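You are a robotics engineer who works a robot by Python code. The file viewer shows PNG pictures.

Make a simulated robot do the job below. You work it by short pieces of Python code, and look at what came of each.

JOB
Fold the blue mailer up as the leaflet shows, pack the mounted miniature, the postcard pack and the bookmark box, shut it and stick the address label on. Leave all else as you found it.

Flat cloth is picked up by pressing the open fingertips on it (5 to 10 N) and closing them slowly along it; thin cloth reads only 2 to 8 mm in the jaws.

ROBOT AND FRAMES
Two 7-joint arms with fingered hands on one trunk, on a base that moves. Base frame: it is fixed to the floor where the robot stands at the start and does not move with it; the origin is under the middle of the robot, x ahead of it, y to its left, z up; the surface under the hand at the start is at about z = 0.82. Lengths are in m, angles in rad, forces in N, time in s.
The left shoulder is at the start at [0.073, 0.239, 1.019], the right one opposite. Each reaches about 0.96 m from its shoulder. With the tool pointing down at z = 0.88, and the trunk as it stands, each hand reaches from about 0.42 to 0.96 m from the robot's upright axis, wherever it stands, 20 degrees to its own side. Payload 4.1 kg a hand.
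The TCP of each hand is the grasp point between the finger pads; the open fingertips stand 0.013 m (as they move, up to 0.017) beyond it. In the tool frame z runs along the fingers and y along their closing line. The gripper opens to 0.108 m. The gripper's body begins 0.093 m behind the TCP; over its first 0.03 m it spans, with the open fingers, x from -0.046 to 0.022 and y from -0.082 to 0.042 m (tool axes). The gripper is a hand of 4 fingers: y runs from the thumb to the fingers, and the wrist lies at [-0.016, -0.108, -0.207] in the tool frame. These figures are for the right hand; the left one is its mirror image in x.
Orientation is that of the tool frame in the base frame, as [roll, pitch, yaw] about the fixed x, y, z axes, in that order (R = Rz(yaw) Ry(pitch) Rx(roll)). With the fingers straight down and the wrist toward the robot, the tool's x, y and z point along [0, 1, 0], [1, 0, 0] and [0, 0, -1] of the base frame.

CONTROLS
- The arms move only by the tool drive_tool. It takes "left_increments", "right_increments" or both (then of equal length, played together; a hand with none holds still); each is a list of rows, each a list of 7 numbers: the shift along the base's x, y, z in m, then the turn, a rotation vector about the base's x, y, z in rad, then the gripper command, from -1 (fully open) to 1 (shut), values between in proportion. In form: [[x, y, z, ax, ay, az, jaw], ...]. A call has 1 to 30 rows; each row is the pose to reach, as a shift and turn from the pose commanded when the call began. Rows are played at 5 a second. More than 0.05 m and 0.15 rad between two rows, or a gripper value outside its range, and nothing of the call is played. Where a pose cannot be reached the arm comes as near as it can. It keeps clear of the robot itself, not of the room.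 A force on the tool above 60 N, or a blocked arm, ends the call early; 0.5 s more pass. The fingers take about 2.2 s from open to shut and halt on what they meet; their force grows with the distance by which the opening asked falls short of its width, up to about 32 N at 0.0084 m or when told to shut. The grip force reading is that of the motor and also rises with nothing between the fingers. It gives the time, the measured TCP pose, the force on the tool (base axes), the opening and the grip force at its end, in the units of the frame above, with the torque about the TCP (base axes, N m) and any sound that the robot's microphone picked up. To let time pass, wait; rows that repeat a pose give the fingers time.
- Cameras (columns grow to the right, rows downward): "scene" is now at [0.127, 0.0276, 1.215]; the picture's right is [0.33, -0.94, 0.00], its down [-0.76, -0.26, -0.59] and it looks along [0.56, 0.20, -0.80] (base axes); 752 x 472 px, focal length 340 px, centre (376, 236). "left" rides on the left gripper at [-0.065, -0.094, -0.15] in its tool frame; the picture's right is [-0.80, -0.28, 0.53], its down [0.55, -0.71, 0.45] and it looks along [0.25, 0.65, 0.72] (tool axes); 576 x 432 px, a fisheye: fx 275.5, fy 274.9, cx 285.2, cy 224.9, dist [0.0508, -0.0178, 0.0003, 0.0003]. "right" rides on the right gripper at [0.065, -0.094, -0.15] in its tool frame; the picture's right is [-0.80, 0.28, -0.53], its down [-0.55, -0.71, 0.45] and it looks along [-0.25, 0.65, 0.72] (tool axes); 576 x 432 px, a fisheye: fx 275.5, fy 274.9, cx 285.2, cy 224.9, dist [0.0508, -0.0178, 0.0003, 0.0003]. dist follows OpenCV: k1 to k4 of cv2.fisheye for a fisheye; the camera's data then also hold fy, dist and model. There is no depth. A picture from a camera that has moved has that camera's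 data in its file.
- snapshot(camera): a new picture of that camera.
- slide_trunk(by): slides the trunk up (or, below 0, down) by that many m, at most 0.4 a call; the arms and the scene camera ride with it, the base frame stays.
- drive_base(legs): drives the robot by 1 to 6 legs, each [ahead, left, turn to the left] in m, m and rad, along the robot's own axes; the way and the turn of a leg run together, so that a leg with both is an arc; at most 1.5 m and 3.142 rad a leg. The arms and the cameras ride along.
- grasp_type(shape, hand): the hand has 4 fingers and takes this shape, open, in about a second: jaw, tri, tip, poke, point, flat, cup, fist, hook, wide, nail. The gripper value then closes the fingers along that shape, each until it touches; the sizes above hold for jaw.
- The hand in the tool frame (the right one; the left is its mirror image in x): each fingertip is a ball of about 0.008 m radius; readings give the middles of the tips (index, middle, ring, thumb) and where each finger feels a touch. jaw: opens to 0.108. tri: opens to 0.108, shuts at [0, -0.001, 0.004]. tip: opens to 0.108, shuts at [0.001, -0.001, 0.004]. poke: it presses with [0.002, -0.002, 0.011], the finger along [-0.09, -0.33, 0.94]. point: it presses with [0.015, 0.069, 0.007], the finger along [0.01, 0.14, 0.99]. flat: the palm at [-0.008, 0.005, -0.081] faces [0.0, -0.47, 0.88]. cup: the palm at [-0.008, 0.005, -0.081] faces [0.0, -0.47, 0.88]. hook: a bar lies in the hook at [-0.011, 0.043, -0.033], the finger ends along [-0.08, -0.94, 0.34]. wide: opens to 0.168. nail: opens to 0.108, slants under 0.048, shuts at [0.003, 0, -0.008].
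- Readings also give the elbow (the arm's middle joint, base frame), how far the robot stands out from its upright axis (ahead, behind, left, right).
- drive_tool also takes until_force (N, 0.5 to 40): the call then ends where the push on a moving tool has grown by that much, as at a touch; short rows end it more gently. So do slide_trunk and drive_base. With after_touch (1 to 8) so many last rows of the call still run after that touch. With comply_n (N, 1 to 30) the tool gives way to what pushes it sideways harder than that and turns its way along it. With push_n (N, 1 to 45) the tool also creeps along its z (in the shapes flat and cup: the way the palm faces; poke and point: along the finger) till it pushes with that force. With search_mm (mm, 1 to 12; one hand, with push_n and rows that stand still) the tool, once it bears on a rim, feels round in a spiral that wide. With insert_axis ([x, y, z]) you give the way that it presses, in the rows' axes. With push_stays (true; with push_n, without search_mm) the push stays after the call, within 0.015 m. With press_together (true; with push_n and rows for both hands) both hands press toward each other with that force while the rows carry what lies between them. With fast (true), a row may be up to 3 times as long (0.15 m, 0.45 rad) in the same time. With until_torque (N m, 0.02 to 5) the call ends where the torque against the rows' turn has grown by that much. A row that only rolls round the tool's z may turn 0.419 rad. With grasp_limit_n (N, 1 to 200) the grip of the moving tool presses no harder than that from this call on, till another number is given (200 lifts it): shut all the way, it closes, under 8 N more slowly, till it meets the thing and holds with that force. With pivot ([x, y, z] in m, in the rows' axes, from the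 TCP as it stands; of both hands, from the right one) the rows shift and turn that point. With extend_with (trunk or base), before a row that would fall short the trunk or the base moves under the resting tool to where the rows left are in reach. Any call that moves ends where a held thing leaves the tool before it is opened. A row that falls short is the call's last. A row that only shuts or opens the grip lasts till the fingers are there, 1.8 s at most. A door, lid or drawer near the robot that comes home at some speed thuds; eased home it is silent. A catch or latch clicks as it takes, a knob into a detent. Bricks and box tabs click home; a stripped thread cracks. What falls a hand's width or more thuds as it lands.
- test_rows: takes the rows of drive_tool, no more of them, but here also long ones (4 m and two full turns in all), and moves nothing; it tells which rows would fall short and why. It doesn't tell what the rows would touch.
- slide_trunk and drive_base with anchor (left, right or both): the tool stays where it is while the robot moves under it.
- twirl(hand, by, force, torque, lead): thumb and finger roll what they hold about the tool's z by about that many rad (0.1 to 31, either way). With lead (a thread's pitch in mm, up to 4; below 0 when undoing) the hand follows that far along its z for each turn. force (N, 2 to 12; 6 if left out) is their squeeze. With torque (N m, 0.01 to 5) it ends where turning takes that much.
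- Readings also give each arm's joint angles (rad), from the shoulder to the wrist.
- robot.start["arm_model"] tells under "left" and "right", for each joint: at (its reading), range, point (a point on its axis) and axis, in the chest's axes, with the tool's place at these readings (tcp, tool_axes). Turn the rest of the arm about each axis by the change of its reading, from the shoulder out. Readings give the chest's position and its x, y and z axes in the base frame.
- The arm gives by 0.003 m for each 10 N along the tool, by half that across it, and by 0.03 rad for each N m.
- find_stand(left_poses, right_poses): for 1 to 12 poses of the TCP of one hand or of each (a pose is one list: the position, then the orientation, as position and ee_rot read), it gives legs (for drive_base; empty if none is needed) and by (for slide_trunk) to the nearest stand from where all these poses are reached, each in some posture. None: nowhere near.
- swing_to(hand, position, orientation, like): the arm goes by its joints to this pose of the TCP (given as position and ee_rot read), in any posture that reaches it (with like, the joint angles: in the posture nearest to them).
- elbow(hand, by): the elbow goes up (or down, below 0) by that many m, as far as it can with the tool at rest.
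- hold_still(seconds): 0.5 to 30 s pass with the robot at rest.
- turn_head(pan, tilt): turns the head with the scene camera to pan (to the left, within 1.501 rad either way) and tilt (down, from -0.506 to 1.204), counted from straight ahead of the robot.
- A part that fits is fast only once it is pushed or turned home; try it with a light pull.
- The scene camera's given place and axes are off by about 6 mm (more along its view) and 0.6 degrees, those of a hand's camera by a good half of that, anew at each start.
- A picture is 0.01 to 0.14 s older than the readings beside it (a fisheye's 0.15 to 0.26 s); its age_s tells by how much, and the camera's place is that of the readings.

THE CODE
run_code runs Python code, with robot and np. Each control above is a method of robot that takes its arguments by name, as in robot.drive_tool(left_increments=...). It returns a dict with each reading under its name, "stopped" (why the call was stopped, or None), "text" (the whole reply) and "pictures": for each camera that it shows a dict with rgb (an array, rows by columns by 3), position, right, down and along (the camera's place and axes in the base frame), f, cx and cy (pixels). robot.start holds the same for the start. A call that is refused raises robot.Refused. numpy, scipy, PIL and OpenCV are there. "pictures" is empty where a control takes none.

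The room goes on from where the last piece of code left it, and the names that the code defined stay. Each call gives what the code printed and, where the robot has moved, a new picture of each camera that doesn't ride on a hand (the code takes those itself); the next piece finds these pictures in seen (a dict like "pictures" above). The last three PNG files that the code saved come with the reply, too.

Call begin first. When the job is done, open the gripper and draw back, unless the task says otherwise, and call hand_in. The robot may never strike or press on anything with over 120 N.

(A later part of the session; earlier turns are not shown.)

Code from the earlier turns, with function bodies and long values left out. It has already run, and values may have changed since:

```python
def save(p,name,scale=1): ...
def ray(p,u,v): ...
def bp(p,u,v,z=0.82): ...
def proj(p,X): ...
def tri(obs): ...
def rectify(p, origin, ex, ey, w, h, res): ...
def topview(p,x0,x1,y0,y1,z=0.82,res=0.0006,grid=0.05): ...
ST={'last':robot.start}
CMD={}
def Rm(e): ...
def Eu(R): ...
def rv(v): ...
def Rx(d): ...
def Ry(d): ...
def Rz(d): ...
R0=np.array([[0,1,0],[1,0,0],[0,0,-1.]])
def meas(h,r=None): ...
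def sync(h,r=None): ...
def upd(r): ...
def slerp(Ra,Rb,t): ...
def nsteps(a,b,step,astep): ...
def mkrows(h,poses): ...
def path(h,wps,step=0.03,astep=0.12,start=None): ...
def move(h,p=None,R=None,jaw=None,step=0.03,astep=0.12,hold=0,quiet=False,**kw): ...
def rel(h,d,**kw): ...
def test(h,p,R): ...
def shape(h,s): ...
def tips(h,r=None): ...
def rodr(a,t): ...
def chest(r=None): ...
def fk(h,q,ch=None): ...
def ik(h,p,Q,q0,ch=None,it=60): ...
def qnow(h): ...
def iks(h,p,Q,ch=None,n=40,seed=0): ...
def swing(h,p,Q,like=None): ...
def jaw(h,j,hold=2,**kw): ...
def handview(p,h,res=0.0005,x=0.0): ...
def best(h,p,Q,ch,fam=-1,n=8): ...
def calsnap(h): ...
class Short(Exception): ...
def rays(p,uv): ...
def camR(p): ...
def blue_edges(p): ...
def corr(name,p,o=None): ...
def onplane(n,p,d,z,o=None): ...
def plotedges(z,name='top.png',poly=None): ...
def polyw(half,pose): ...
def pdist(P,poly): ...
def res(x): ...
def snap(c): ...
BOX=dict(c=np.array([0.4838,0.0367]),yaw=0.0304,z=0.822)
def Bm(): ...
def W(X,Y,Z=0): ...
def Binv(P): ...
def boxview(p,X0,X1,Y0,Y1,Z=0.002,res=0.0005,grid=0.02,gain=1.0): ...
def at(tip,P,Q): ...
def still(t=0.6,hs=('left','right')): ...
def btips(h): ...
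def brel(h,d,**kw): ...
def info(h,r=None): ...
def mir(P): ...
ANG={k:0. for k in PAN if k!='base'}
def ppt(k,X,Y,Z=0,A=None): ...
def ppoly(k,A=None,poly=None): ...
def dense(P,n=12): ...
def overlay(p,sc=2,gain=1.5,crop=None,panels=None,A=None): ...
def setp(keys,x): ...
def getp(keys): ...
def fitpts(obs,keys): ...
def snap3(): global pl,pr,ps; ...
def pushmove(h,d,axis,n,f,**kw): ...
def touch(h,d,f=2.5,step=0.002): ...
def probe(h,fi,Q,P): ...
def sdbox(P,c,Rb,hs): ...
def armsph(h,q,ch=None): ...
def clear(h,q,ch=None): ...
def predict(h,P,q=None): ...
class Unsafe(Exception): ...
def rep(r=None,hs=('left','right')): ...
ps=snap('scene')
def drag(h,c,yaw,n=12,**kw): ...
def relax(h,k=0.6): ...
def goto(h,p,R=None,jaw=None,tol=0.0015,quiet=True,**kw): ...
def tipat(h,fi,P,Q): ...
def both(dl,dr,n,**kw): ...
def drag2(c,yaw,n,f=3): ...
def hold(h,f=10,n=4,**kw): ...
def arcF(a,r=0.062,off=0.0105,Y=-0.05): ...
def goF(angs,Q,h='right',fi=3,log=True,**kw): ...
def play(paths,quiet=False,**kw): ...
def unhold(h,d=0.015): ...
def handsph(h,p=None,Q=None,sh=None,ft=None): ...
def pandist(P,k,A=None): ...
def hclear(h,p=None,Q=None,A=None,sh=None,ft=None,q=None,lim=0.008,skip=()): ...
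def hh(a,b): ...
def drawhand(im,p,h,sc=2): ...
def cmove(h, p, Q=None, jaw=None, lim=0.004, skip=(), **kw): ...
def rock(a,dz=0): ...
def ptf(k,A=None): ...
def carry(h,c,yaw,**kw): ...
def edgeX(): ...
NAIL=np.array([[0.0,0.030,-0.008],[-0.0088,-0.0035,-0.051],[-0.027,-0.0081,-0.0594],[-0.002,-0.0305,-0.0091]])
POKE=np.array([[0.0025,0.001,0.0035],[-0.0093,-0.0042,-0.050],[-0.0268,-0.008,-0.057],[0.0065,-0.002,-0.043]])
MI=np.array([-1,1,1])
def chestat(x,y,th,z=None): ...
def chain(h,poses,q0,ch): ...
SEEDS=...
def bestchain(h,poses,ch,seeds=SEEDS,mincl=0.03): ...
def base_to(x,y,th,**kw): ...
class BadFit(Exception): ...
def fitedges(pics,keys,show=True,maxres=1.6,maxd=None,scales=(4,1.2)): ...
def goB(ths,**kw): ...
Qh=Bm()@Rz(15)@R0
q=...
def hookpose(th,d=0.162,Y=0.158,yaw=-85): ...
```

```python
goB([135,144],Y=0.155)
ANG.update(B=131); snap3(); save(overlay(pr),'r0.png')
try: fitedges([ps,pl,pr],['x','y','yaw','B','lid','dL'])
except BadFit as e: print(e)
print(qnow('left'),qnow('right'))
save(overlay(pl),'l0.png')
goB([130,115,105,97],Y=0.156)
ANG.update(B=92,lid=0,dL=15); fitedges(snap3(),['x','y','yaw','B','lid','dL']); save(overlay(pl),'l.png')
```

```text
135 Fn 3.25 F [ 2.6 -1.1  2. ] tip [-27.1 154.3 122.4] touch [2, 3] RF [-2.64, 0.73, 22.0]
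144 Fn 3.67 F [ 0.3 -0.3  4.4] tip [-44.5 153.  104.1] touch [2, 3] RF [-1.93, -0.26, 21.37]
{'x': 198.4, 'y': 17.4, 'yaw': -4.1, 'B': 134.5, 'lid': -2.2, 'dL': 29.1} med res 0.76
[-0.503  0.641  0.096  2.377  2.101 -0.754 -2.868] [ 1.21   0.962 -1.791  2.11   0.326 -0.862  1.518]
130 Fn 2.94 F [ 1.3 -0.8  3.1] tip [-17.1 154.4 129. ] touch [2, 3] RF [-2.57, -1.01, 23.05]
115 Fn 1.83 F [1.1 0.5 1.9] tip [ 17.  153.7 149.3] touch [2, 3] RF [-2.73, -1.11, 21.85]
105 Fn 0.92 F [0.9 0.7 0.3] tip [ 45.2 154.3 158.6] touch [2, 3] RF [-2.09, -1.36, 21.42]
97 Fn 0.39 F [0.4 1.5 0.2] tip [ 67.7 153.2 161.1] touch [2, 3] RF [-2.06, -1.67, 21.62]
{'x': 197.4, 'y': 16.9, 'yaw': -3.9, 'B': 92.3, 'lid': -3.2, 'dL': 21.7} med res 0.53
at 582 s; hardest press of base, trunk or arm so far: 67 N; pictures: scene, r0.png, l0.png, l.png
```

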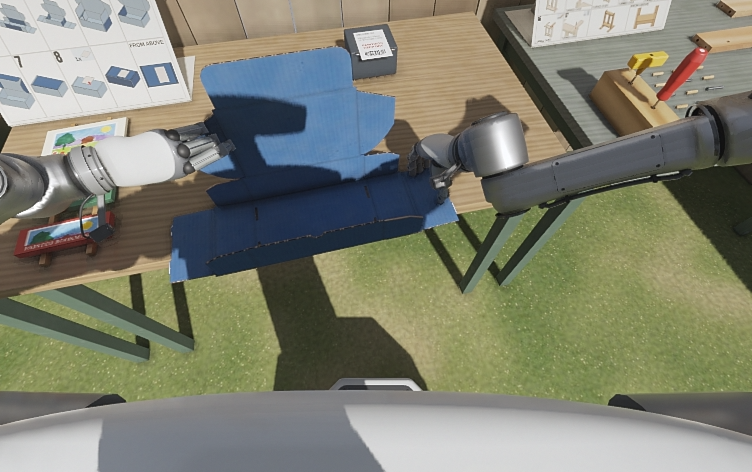

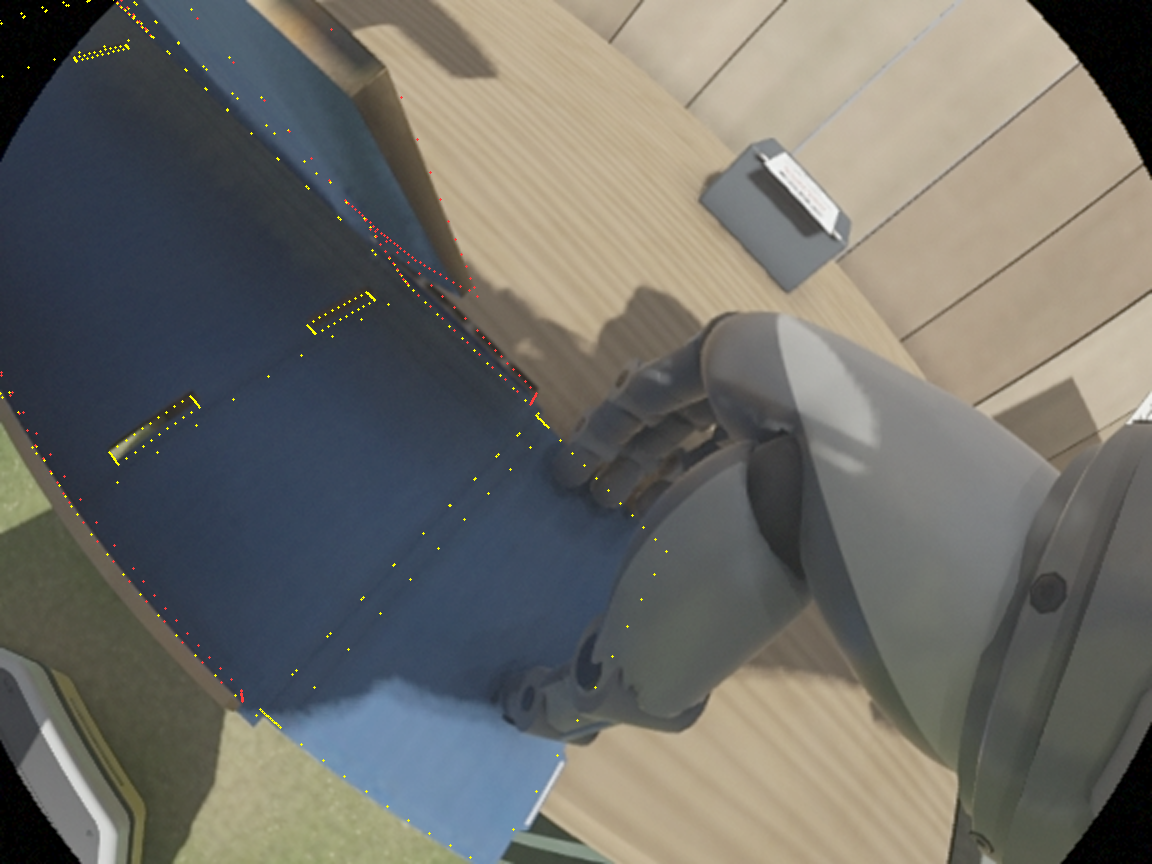

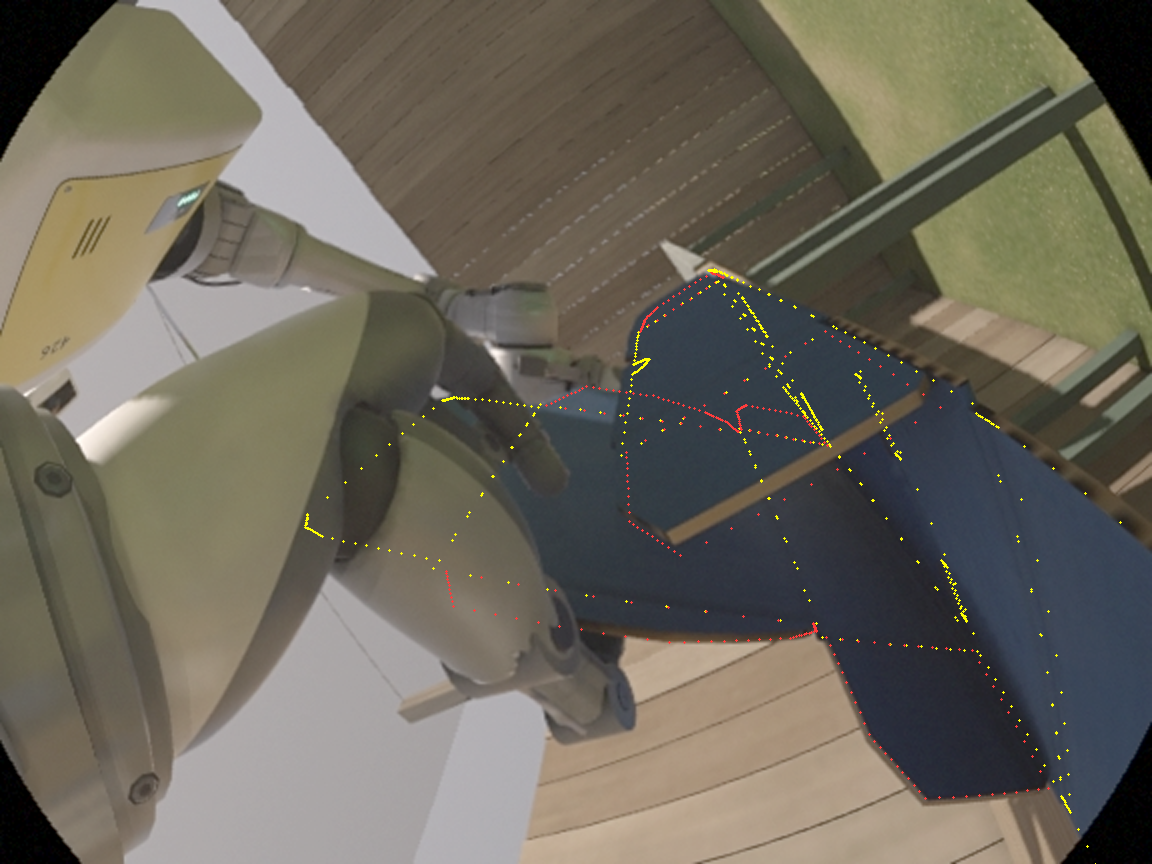

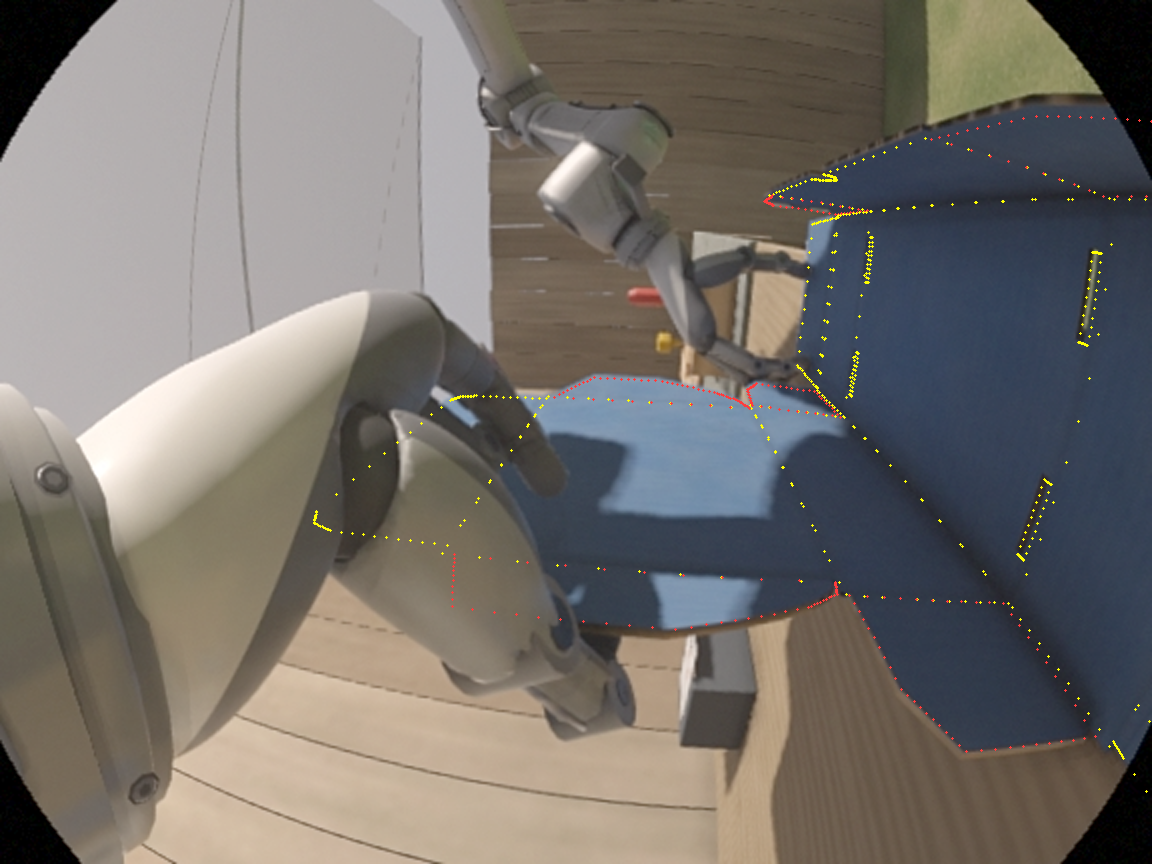

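```python
def turn_tip(h,fi,Rb,**kw):
    p,Q=CMD[h]; tip=np.array(ST['last'][h+'_fingertips'][fi]); P=p+Q@tip; Q2=Bm()@Rb@Bm().T@Q; return move(h,at(tip,P,Q2),Q2,**kw)
turn_tip('left',3,Ry(-14),quiet=True,hold=2); info('left')
brel('left',[0,0.03,0],step=0.008,quiet=True,hold=2); info('left')
brel('left',[-0.012,0.06,0],step=0.012,quiet=True,hold=2); info('left')
ANG.update(B=90,lid=0,dL=10); fitedges(snap3(),['x','y','yaw','B','lid','dL','F','tuck','dR'])
save(overlay(pl),'l.png'); save(overlay(pr),'r.png'); save(overlay(ps),'s.png')
```

```text
L [ 61.4 125.5 166. ] F [-0.08, 0.55, -0.28] idx [ 40.4 104.7 176.9] th [ 70.  155.4 160. ] touch None None
L [ 61.1 154.8 165.8] F [-0.22, 0.03, -0.35] idx [ 40.  134.1 176.7] th [ 71.1 185.3 160.6] touch None None
L [ 48.5 215.  165.1] F [-0.28, 0.6, -0.42] idx [ 27.5 194.3 176. ] th [ 58.5 245.5 159.9] touch None None
{'x': 197.9, 'y': 17.3, 'yaw': -4.0, 'B': 93.3, 'lid': -1.2, 'dL': 16.2, 'F': 87.3, 'tuck': -0.6, 'dR': 0.1} med res 0.4
at 586 s; hardest press of base, trunk or arm so far: 67 N; pictures: scene, l.png, r.png, s.png
```

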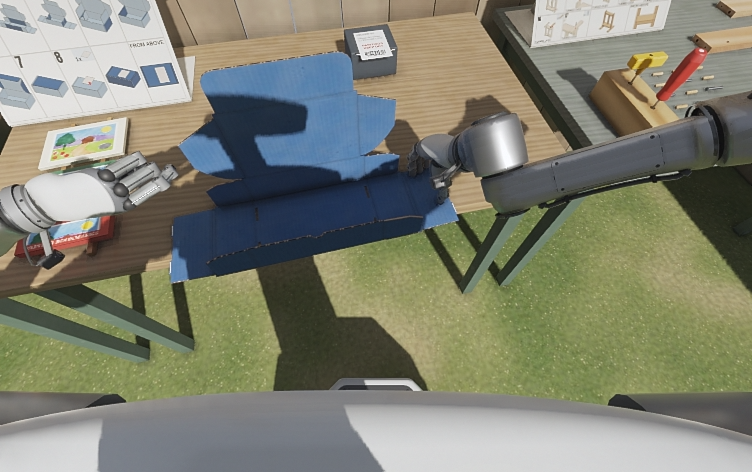

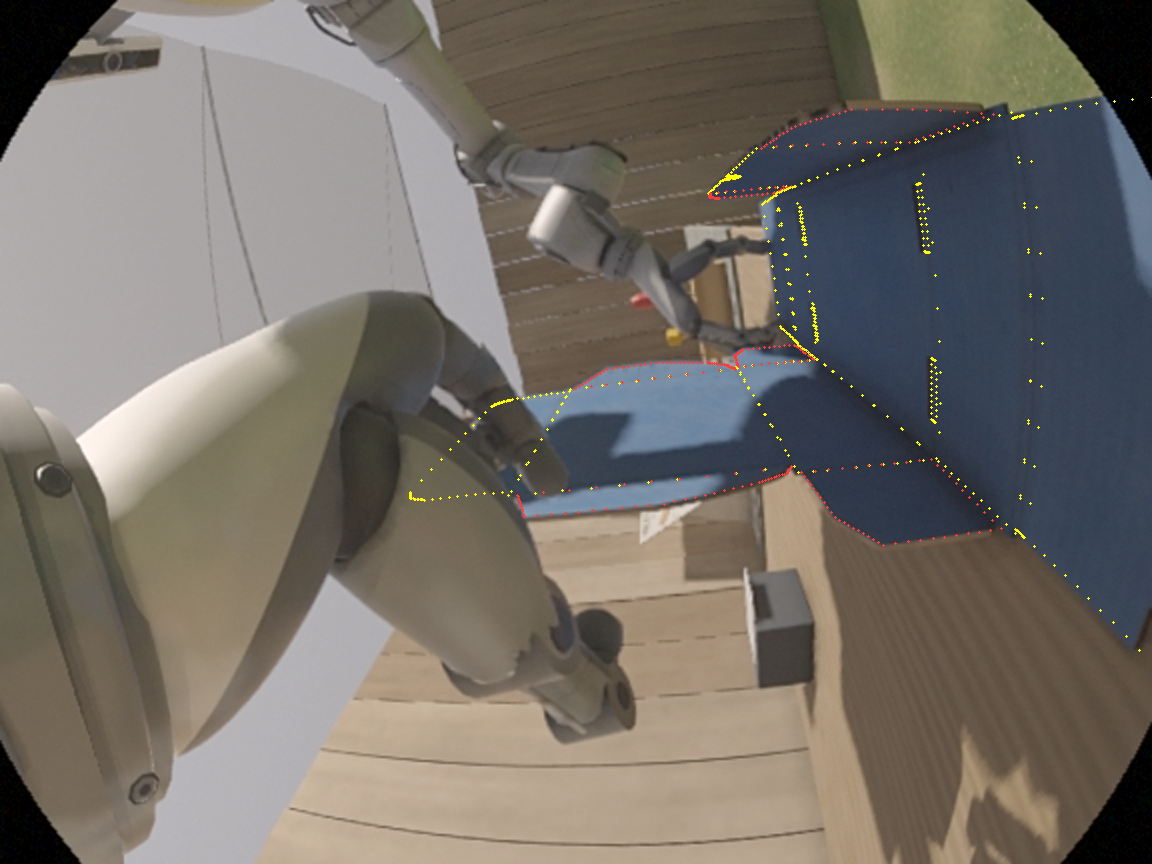

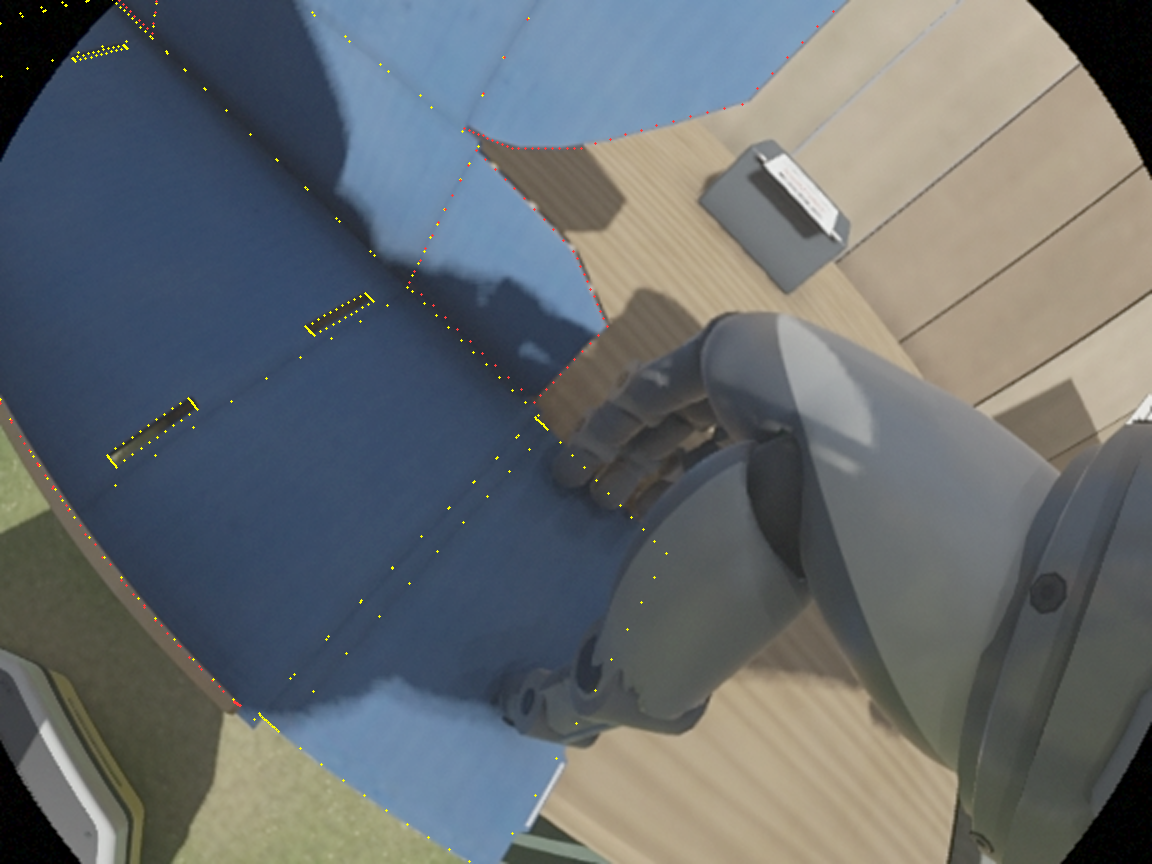

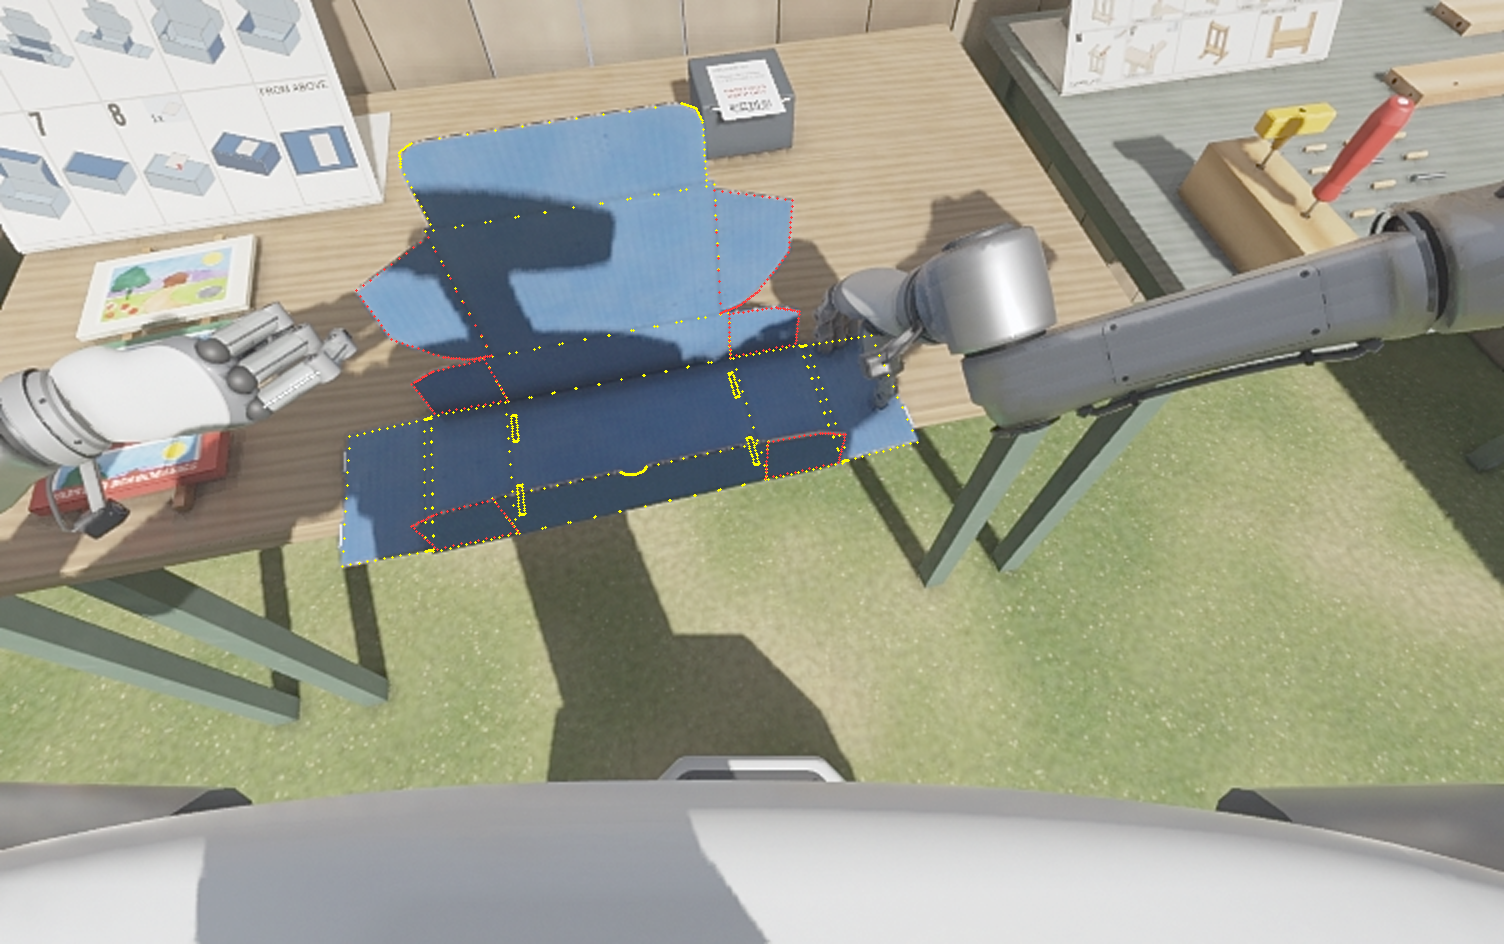

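```python
POINT=np.array([[0.0144,0.0624,0.003],[-0.0111,-0.0077,-0.0571],[-0.0269,-0.0105,-0.0674],[0.0113,0.0348,-0.0282]])
HAND={'L':'left','R':'right'}; SG={'L':1,'R':-1}
def hQ(side,yaw,tilt,roll=0):
    # yaw inward (deg), mirrored for the two hands
    s=SG[side]; return Bm()@Rz(-s*yaw)@Ry(-tilt)@Rx(s*roll)@R0
def mt(side,t): return np.array(t)*(MI if side=='L' else 1)
def earpose(side,wall,a,yaw,tilt=15,r=54,Z=19,off=10.5):
    k='e'+wall+side; A={**ANG,k:a}; P=ppt(k,(-1 if wall=='F' else 1)*(77+Z),SG[side]*(118+r),-off,A); Q=hQ(side,yaw,tilt)
    return at(mt(side,POINT[0]),P,Q),Q,A
def earyaw(wall,a): return np.interp(a,[-10,40,125],[30,55,105]) if wall=='F' else np.interp(a,[-10,30,90,125],[130,118,92,75])
for wall in 'BF':
    P=[]
    for a in [-12,0,20,40,60,80,100,125]:
        p,Q,A=earpose('L',wall,a,earyaw(wall,a)); P.append((p,Q))
        print(wall,a,hclear('left',p,Q,A,sh='point',ft=POINT,lim=0.012,skip=('table',)))
    b=bestchain('left',P,chest(),[qnow('left')]+SEEDS); print(b[0],b[1],b[2][0],b[2][-1])
print(qnow('left'))
```

```text
B -12 {'eBL': (1, 'idx3')}
B 0 {'eBL': (1, 'idx3')}
B 20 {'eBL': (1, 'idx3'), 'SL': (9, 'idx3')}
B 40 {'eBL': (1, 'idx3'), 'SL': (8, 'idx3')}
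B 60 {'eBL': (1, 'idx3'), 'SL': (7, 'idx3')}
B 80 {'eBL': (1, 'idx3'), 'SL': (7, 'idx3')}
B 100 {'base': (6, 'idx3'), 'eBL': (1, 'idx3'), 'SL': (6, 'idx3')}
B 125 {'base': (7, 'idx3'), 'eBL': (1, 'idx3'), 'dL': (0, 'palm')}
0.44616009452693106 0.034985177791705686 [ 1.2159  0.9721 -2.083   0.8661 -0.1457  1.4735  0.6749] [ 0.7407  1.468  -1.5778  2.0671  0.2525  0.1049  0.7359]
F -12 {'eFL': (1, 'idx3')}
F 0 {'eFL': (1, 'idx3')}
F 20 {'eFL': (1, 'idx3'), 'SL': (10, 'idx3')}
F 40 {'eFL': (1, 'idx3'), 'SL': (11, 'idx3')}
F 60 {'eFL': (1, 'idx3'), 'SL': (11, 'idx3')}
F 80 {'eFL': (1, 'idx3'), 'SL': (12, 'idx3')}
F 100 {'eFL': (1, 'idx3')}
F 125 {'base': (12, 'idx3'), 'eFL': (1, 'idx3'), 'dL': (2, 'palm')}
-1 0 None None
[-0.319  0.956  0.318  2.203  2.272 -0.81  -2.238]
at 586 s; hardest press of base, trunk or arm so far: 67 N; pictures: none, as the robot has not moved
```

```python
def earyaw(wall,a): return np.interp(a,[-10,40,125],[30,55,95]) if wall=='F' else np.interp(a,[-10,30,90,125],[128,116,92,78])
def eartilt(wall,a): return np.interp(a,[60,125],[14,22])
def earchain(side,wall,angs=(-12,20,50,80,105,125)): return [earpose(side,wall,a,earyaw(wall,a),eartilt(wall,a))[:2] for a in angs]
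for wall in 'BF':
    for a in [105,125]:
        p,Q,A=earpose('L',wall,a,earyaw(wall,a),eartilt(wall,a)); print(wall,a,hclear('left',p,Q,A,sh='point',ft=POINT,lim=0.012))
def interp(P,n=3):
    out=[P[0]]
    for a,b in zip(P[:-1],P[1:]): out+=[(a[0]+(b[0]-a[0])*t,slerp(a[1],b[1],t)) for t in np.linspace(0,1,n+1)[1:]]
    return out
LP=interp(earchain('L','B')+earchain('L','F',(-12,50,125)),2)
Qh=hQ('R',0,20); RP=[(at(POKE[0],W(0.02,-0.0,0.01),Qh),Qh)]
for x,y,th in [(-0.305,0.056,-0.315),(-0.36,0.06,-0.3),(-0.36,0.14,-0.3),(-0.40,0.1,-0.2),(-0.36,0.0,-0.2),(-0.38,0.2,-0.4)]:
    ch=chestat(x,y,th); o=[]
    for sd in [qnow('left')]+SEEDS:
        a=chain('left',LP,sd,ch); o.append((round(a[0],2),None if a[1] is None else round(a[1],3)))
    b=bestchain('right',RP,ch,[qnow('right')]); print((x,y,th),[(float(a),b_ and float(b_)) for a,b_ in o],round(b[0],2))
```

```text
B 105 {'base': (6, 'idx3'), 'eBL': (1, 'idx3'), 'SL': (8, 'idx3'), 'table': (8, 'idx3')}
B 125 {'base': (7, 'idx3'), 'eBL': (1, 'idx3'), 'dL': (11, 'palm'), 'SL': (11, 'th2'), 'table': (9, 'idx3')}
F 105 {'eFL': (1, 'idx3')}
F 125 {'base': (12, 'idx3'), 'eFL': (1, 'idx3')}
(-0.305, 0.056, -0.315) [(0.03, 0.006), (-1.0, None), (-1.0, None), (0.03, 0.006), (0.05, -0.005), (0.03, 0.006)] 0.43
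(-0.36, 0.06, -0.3) [(0.03, 0.041), (-1.0, None), (-1.0, None), (0.06, 0.009), (0.06, 0.009), (0.03, 0.033)] 0.56
(-0.36, 0.14, -0.3) [(0.03, 0.029), (-1.0, None), (0.03, 0.03), (0.03, 0.016), (0.06, -0.007), (0.03, 0.029)] 0.62
(-0.4, 0.1, -0.2) [(-1.0, None), (-1.0, None), (-1.0, None), (-1.0, None), (-1.0, None), (-1.0, None)] 0.65
(-0.36, 0.0, -0.2) [(-1.0, None), (-1.0, None), (-1.0, None), (-1.0, None), (-1.0, None), (-1.0, None)] 0.46
(-0.38, 0.2, -0.4) [(0.03, 0.06), (-1.0, None), (0.03, 0.06), (0.04, 0.004), (0.04, 0.004), (0.03, 0.023)] 0.72
at 586 s; hardest press of base, trunk or arm so far: 67 N; pictures: none, as the robot has not moved
```

```python
ch=chestat(-0.35,0.08,-0.3)
for sd in [qnow('left'),SEEDS[2]]:
    q=np.array(sd)
    for p,Q in LP:
        q,e=ik('left',p,Q,q,ch); c=clear('left',q,ch); print(q.round(2),round(e,3),round(c[0],3),c[1:],fk('left',q,ch)[2][3].round(2))
    print()
```

```text
[ 0.96  0.75 -0.73  0.78  1.97 -1.78 -1.86] 0.0 0.077 ('items', 5) [0.15 0.38 1.09]
[ 0.85  0.85 -0.7   1.01  2.02 -1.67 -1.72] 0.0 0.074 ('items', 5) [0.13 0.42 1.08]
[ 0.76  0.93 -0.68  1.19  2.05 -1.56 -1.62] 0.0 0.071 ('items', 5) [0.11 0.46 1.08]
[ 0.68  0.99 -0.66  1.35  2.07 -1.43 -1.51] 0.0 0.072 ('items', 5) [0.08 0.49 1.08]
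[ 0.6   1.05 -0.64  1.49  2.07 -1.3  -1.41] 0.0 0.073 ('items', 5) [0.06 0.52 1.08]
[ 0.53  1.09 -0.62  1.61  2.07 -1.16 -1.32] 0.0 0.073 ('items', 5) [0.04 0.54 1.08]
[ 0.46  1.13 -0.61  1.72  2.05 -1.02 -1.22] 0.0 0.071 ('items', 2) [0.03 0.55 1.08]
[ 0.41  1.15 -0.61  1.79  2.02 -0.9  -1.14] 0.0 0.067 ('items', 2) [0.01 0.56 1.08]
[ 0.36  1.16 -0.62  1.87  1.97 -0.77 -1.06] 0.0 0.063 ('items', 2) [0.   0.57 1.07]
[ 0.34  1.17 -0.63  1.91  1.92 -0.67 -0.98] 0.0 0.061 ('items', 2) [-0.    0.57  1.07]
[ 0.33  1.18 -0.67  1.96  1.84 -0.56 -0.88] 0.0 0.06 ('items', 2) [-0.01  0.58  1.07]
[-0.18  1.09 -0.47  2.33  0.64 -0.53  0.2 ] 0.0 0.112 ('table', 3) [-0.14  0.61  1.03]
[-0.39  1.16 -0.68  2.48 -0.33 -0.77  1.14] 0.0 0.207 ('table', 3) [-0.2   0.64  1.06]
[-0.22  1.35 -0.71  2.36 -0.12 -0.45  1.05] 0.0 0.16 ('table', 3) [-0.13  0.65  1.11]
[ 0.13  1.5  -0.98  2.21  0.09 -0.12  0.89] 0.0 0.12 ('table', 3) [-0.06  0.64  1.17]
[ 0.69  1.47 -1.54  2.03  0.18  0.22  0.77] 0.0 0.089 ('table', 3) [0.01 0.6  1.19]
[ 0.98  1.31 -1.81  1.75  0.07  0.59  0.8 ] 0.0 0.03 ('items', 6) [0.08 0.54 1.19]

[ 1.18  0.77 -2.13  0.48 -0.04  1.65  0.69] 0.0 0.05 ('items', 6) [0.16 0.36 1.13]
[ 1.21  0.91 -2.08  0.76 -0.08  1.46  0.75] 0.0 0.047 ('items', 6) [0.16 0.4  1.16]
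[ 1.21  1.01 -2.05  0.96 -0.09  1.31  0.79] 0.0 0.044 ('items', 6) [0.15 0.44 1.18]
[ 1.2   1.1  -2.02  1.13 -0.09  1.16  0.84] 0.0 0.041 ('items', 6) [0.14 0.46 1.2 ]
[ 1.19  1.18 -2.    1.29 -0.08  1.01  0.87] 0.0 0.039 ('items', 6) [0.12 0.49 1.21]
[ 1.15  1.23 -1.97  1.42 -0.04  0.87  0.89] 0.0 0.033 ('items', 6) [0.11 0.51 1.21]
[ 1.1   1.28 -1.92  1.55  0.01  0.73  0.89] 0.0 0.027 ('items', 6) [0.09 0.53 1.21]
[ 1.05  1.31 -1.86  1.63  0.07  0.62  0.87] 0.0 0.021 ('items', 6) [0.08 0.54 1.2 ]
[ 0.97  1.33 -1.79  1.72  0.15  0.51  0.83] 0.0 0.025 ('items', 6) [0.07 0.55 1.19]
[ 0.9   1.33 -1.7   1.78  0.21  0.41  0.78] 0.0 0.036 ('items', 6) [0.06 0.56 1.18]
[ 0.8   1.33 -1.6   1.84  0.27  0.32  0.73] 0.0 0.05 ('items', 6) [0.05 0.56 1.17]
[-0.03  1.29 -0.77  2.26  0.19 -0.31  0.73] 0.0 0.112 ('table', 3) [-0.09  0.63  1.09]
[-0.38  1.17 -0.68  2.48 -0.33 -0.77  1.14] 0.0 0.207 ('table', 3) [-0.2   0.64  1.06]
[-0.22  1.35 -0.71  2.36 -0.13 -0.45  1.06] 0.0 0.16 ('table', 3) [-0.13  0.65  1.11]
[ 0.13  1.5  -0.98  2.21  0.09 -0.12  0.89] 0.0 0.12 ('table', 3) [-0.06  0.64  1.17]
[ 0.69  1.47 -1.54  2.03  0.17  0.22  0.77] 0.0 0.089 ('table', 3) [0.01 0.6  1.19]
[ 0.98  1.31 -1.81  1.75  0.07  0.59  0.8 ] 0.0 0.03 ('items', 6) [0.08 0.54 1.19]
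at 586 s; hardest press of base, trunk or arm so far: 67 N; pictures: none, as the robot has not moved
```

```python
def earyaw(wall,a): return np.interp(a,[-10,40,125],[64,70,92]) if wall=='F' else np.interp(a,[-10,30,90,125],[110,102,88,78])
unhold('right'); cmove('right',CMD['right'][0]+[0,-0.02,0.10])
cmove('left',W(0.03,0.29,0.15),hQ('L',95,15)); print(qnow('left'))
base_to(-0.35,0.08,-0.3)
shape('left','point'); shape('right','poke'); sync('left'); sync('right')
Qh=hQ('R',0,20)
cmove('right',tipat('right',0,W(-0.06,-0.2,0.13),Qh),Qh)
cmove('right',tipat('right',0,W(0.0,-0.02,0.125),Qh),Qh)
fitedges(snap3(),['x','y','yaw','B','lid','dL','F'])
print(hclear('right',tipat('right',0,W(0.018,-0.02,0.011),Qh),Qh,lim=0.02))
cmove('right',tipat('right',0,W(0.018,-0.02,0.022),Qh),Qh,exact=True); touch('right',[0,0,-0.02],3); hold('right',16,n=6); info('right')
for wall in 'BF':
    q=qnow('left')
    for a in [-12,20,60,100,125]:
        p,Q,A=earpose('L',wall,a,earyaw(wall,a),eartilt(wall,a)); q,e=ik('left',p,Q,q); print(wall,a,q.round(2),round(clear('left',q)[0],3),hclear('left',p,Q,A,lim=0.006),hh(handsph('left',p,Q),handsph('right')))
```

```text
R box [  18.2 -237.5   18.3] F [-0.3, 0.2, 0.2] T [0.02, -0.03, 0.02] gap 0.0746 gf 0.1 err [0. 0. 0.]
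STOPPED stopped in row 1 (right hand): the held thing left the tool; the commanded pose is now the measured one
[ 0.04   1.588 -0.094  1.965  2.416 -1.096 -1.257]
base [-0.3497, 0.0804, -0.299] None
{'x': 195.2, 'y': 17.7, 'yaw': -4.6, 'B': 91.3, 'lid': 1.0, 'dL': 17.7, 'F': 88.9} med res 0.71
{'base': (1, 'idx3'), 'F': (4, 'th1'), 'table': (3, 'idx3')}
R [ 14.7 -20.3  12.3] F [-1.87, -2.11, 14.64] idx [ 17.9 -18.2   9.4] th [ -3.7 -15.   52.5] touch [[0.0055, 0.0047, 0.0117], None, None, None] None
B -12 [ 0.73  0.93 -0.56  1.22  2.   -1.52 -1.48] 0.072 {'eBL': (0, 'idx3')} (182, 'idx3', 'idx2')
B 20 [ 0.58  1.03 -0.52  1.47  2.02 -1.36 -1.35] 0.07 {'eBL': (-2, 'idx3')} (175, 'idx3', 'idx2')
B 60 [ 0.42  1.13 -0.5   1.75  1.97 -1.1  -1.14] 0.075 {'eBL': (-4, 'idx3')} (150, 'idx3', 'idx2')
B 100 [ 0.3   1.15 -0.49  1.93  1.89 -0.84 -0.96] 0.066 {'eBL': (-4, 'idx3')} (114, 'idx3', 'idx2')
B 125 [ 0.26  1.14 -0.53  2.01  1.76 -0.66 -0.8 ] 0.062 {'eBL': (-3, 'idx3')} (92, 'idx3', 'idx2')
F -12 [-0.34  1.39 -0.38  2.45  0.95 -0.39 -0.05] 0.143 {'eFL': (0, 'idx3')} (129, 'idx3', 'cam')
F 20 [-0.1   1.5  -0.55  2.36  1.23 -0.3  -0.23] 0.119 {'eFL': (-2, 'idx3')} (140, 'idx3', 'cam')
F 60 [ 0.23  1.48 -0.72  2.24  1.68 -0.41 -0.62] 0.091 {'eFL': (-4, 'idx3')} (141, 'idx3', 'cam')
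F 100 [ 0.33  1.31 -0.67  2.06  1.98 -0.64 -0.99] 0.071 {'eFL': (-4, 'idx3')} (110, 'idx3', 'th2')
F 125 [ 0.37  1.21 -0.65  1.98  2.06 -0.76 -1.12] 0.065 {'eFL': (-3, 'idx3')} (87, 'idx3', 'th2')
at 607 s; hardest press of base, trunk or arm so far: 67 N; pictures: scene
```

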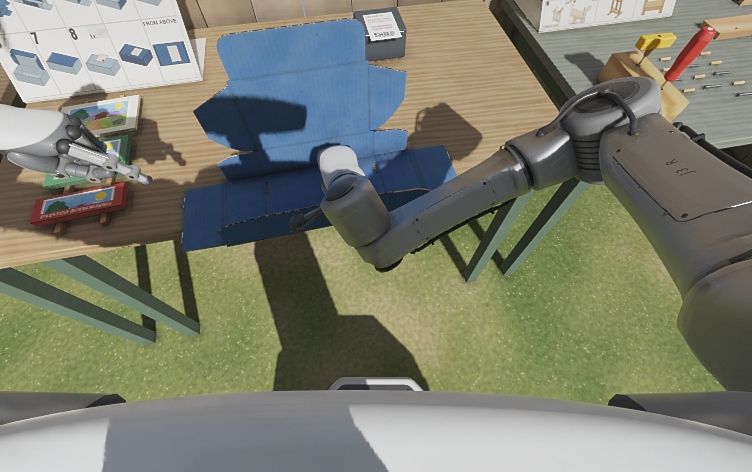

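```python
def earpose(side,wall,a,yaw=None,tilt=None,r=54,Z=20,off=10.5):
    k='e'+wall+side; A={**ANG,k:a}; P=ppt(k,(-1 if wall=='F' else 1)*(77+Z),SG[side]*(118+r),-off,A); P[2]=BOX['z']+Z/1000
    Q=hQ(side,earyaw(wall,a) if yaw is None else yaw,eartilt(wall,a) if tilt is None else tilt)
    return tipat(HAND[side],0,P,Q),Q,A
def touches(h): return [i for i,t in enumerate(ST['last'].get(h+'_touch') or []) if t is not None]
def goear(side,wall,angs,fmax=7,**kw):
    h=HAND[side]
    for a in angs:
        p,Q,A=earpose(side,wall,a,**kw); r=move(h,p,Q,step=0.008,astep=0.08,hold=2,quiet=True); F=np.array(r[h+'_mean force'])@Bm(); n=ptf('e'+wall+side,A)[0][:,2]
        print(a,'Fn',round(-F@n,2),'F',F.round(1),'tip',btips(h)[0],touches(h))
        if np.linalg.norm(F)>fmax: print('big'); return False
    return True
p,Q,A=earpose('L','B',-18)
cmove('left',p+Bm()@[0.0,0.06,0.07],Q); cmove('left',p+Bm()@[0.0,0.04,0.0],Q); cmove('left',p,Q,exact=True,lim=0.001)
goear('L','B',[0,15,30,50,70,90,108,124])
ANG['eBL']=120; snap3(); save(overlay(pl),'l0.png')
goear('L','B',[105,90,78,68])
ANG['eBL']=85; snap3(); save(overlay(pl),'l.png'); save(overlay(pr),'r.png')
```

```text
0 Fn 0.08 F [ 0.1  0.1 -0.1] tip [ 85.2 172.5  19.6] []
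15 Fn 0.56 F [ 0.6  0.1 -0. ] tip [ 71.8 174.6  20.2] [0]
30 Fn 1.18 F [1.3 0.1 0.4] tip [ 57.2 169.6  19. ] [0]
50 Fn 1.54 F [ 0.9  1.2 -0.3] tip [ 41.3 161.5  19.8] [0]
70 Fn 1.08 F [0.9 0.8 0.1] tip [ 28.3 145.8  20. ] [0]
90 Fn 0.73 F [ 0.   0.7 -0.3] tip [ 22.  126.5  18.6] [0]
108 Fn 1.02 F [-0.1  1.   0. ] tip [ 21.2 112.3  18.5] [0]
124 Fn 0.84 F [-0.3  0.8 -0.1] tip [25.3 97.5 19.1] [0]
105 Fn 0.13 F [-0.1  0.1 -0. ] tip [ 20.  114.6  19. ] [0]
90 Fn 0.62 F [0.1 0.6 0.2] tip [ 24.  129.4  18.5] []
78 Fn 0.31 F [-0.3  0.4 -0.2] tip [ 25.9 140.8  21. ] []
68 Fn -0.04 F [-0.1 -0.  -0.2] tip [ 30.  148.7  20.2] []
at 625 s; hardest press of base, trunk or arm so far: 67 N; pictures: scene, l0.png, l.png, r.png
```

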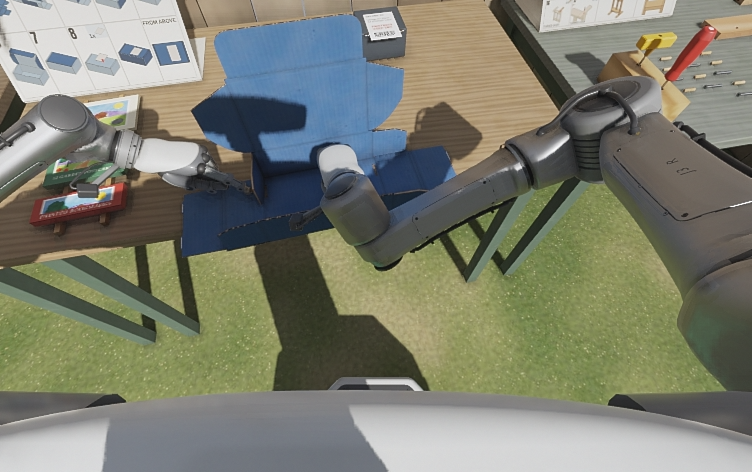

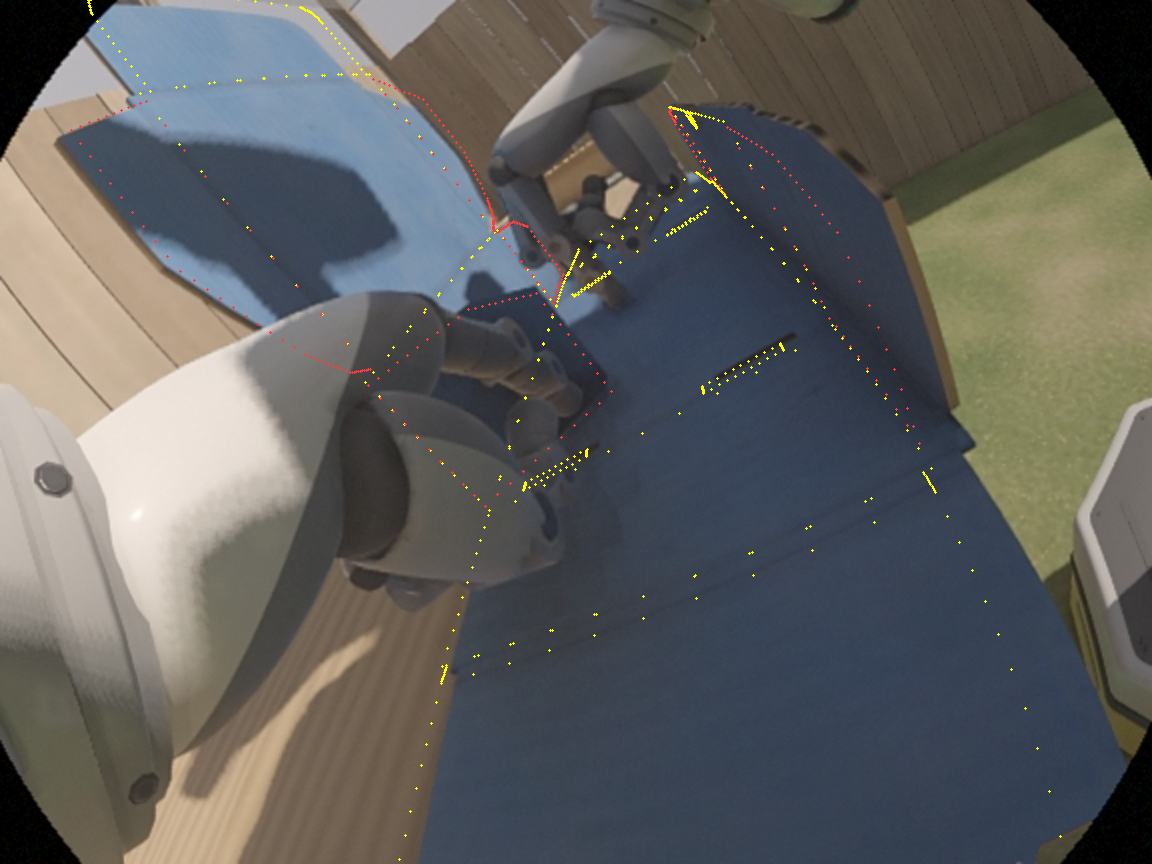

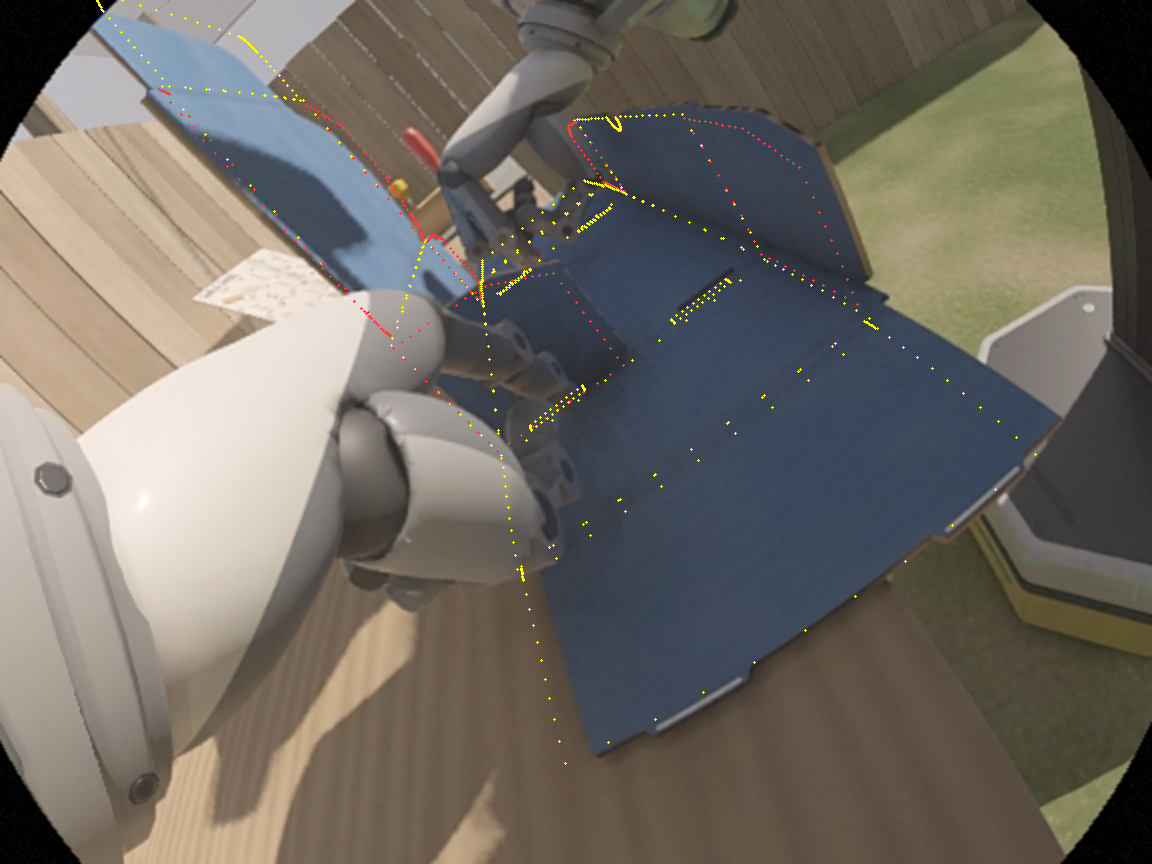

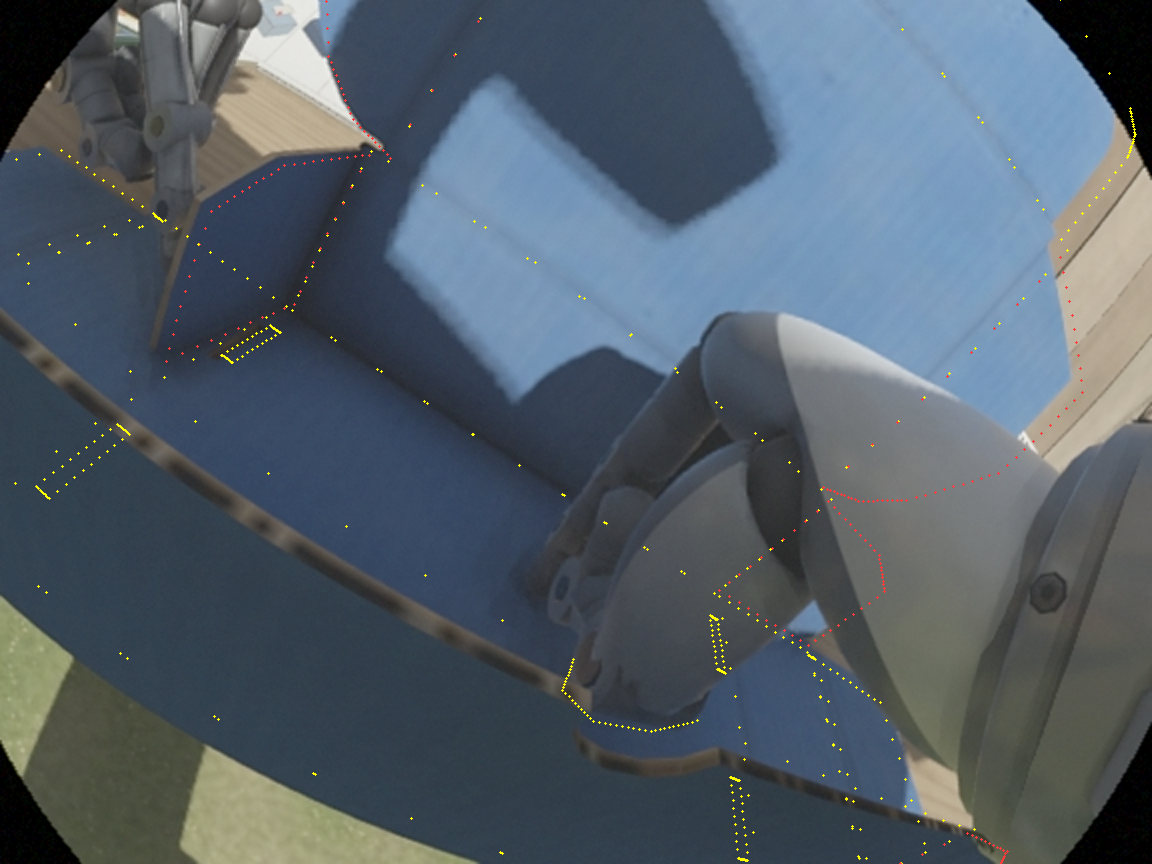

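```python
cmove('left',CMD['left'][0]+Bm()@[-0.02,0.07,0.03],lim=0.002)
fitedges(snap3(),['x','y','yaw','B','lid','dL','F','eBL','eFL'],scales=(6,3,1.2))
save(overlay(pl),'l0.png')
p,Q,A=earpose('L','F',-18)
cmove('left',W(-0.05,0.31,0.05),hQ('L',75,14)); cmove('left',p+Bm()@[-0.005,0.07,0.0],Q); cmove('left',p,Q,exact=True,lim=0.001)
goear('L','F',[0,15,30,50,70,90,108,124])
goear('L','F',[100,80,68])
ANG['eFL']=84; cmove('left',CMD['left'][0]+Bm()@[0.02,0.07,0.03],lim=0.0)
fitedges(snap3(),['x','y','yaw','B','lid','dL','F','eBL','eFL'],scales=(6,3,1.2)); save(overlay(pl),'l.png'); save(overlay(pr),'r.png')
```

```text
{'x': 188.8, 'y': 18.8, 'yaw': -3.4, 'B': 87.2, 'lid': 2.2, 'dL': 17.4, 'F': 89.9, 'eBL': 85.5, 'eFL': -0.4} med res 0.86
0 Fn -0.31 F [0.3 0.2 0.2] tip [-89.  172.3  20.4] []
15 Fn 0.31 F [-0.4 -0.2  0.1] tip [-75.7 173.2  18.5] [0]
30 Fn 1.51 F [-1.6  0.2 -0.2] tip [-61.5 169.7  19. ] [0]
50 Fn 0.9 F [-0.3  0.9 -0.6] tip [-44.6 160.8  19.9] [0]
70 Fn 1.04 F [-0.2  1.  -0. ] tip [-31.4 147.9  19.8] [0]
90 Fn 0.63 F [-0.2  0.6  0.4] tip [-23.6 128.6  22.4] [0]
108 Fn 0.99 F [ 0.7  0.8 -0.5] tip [-21.6 110.5  17.9] [0]
124 Fn 0.73 F [ 0.2  0.7 -0.7] tip [-27.5  96.6  19.2] [0]
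100 Fn 0.53 F [0.1 0.5 0.2] tip [-22.9 117.2  20.3] []
80 Fn -0.23 F [-0.5 -0.3 -0.2] tip [-25.4 139.4  20.2] []
68 Fn 0.05 F [ 0.1  0.1 -0.2] tip [-31.9 148.2  18.4] []
{'x': 189.0, 'y': 19.7, 'yaw': -3.7, 'B': 87.1, 'lid': 2.1, 'dL': 15.7, 'F': 90.5, 'eBL': 86.2, 'eFL': 84.3} med res 0.86
at 645 s; hardest press of base, trunk or arm so far: 67 N; pictures: scene, l0.png, l.png, r.png
```

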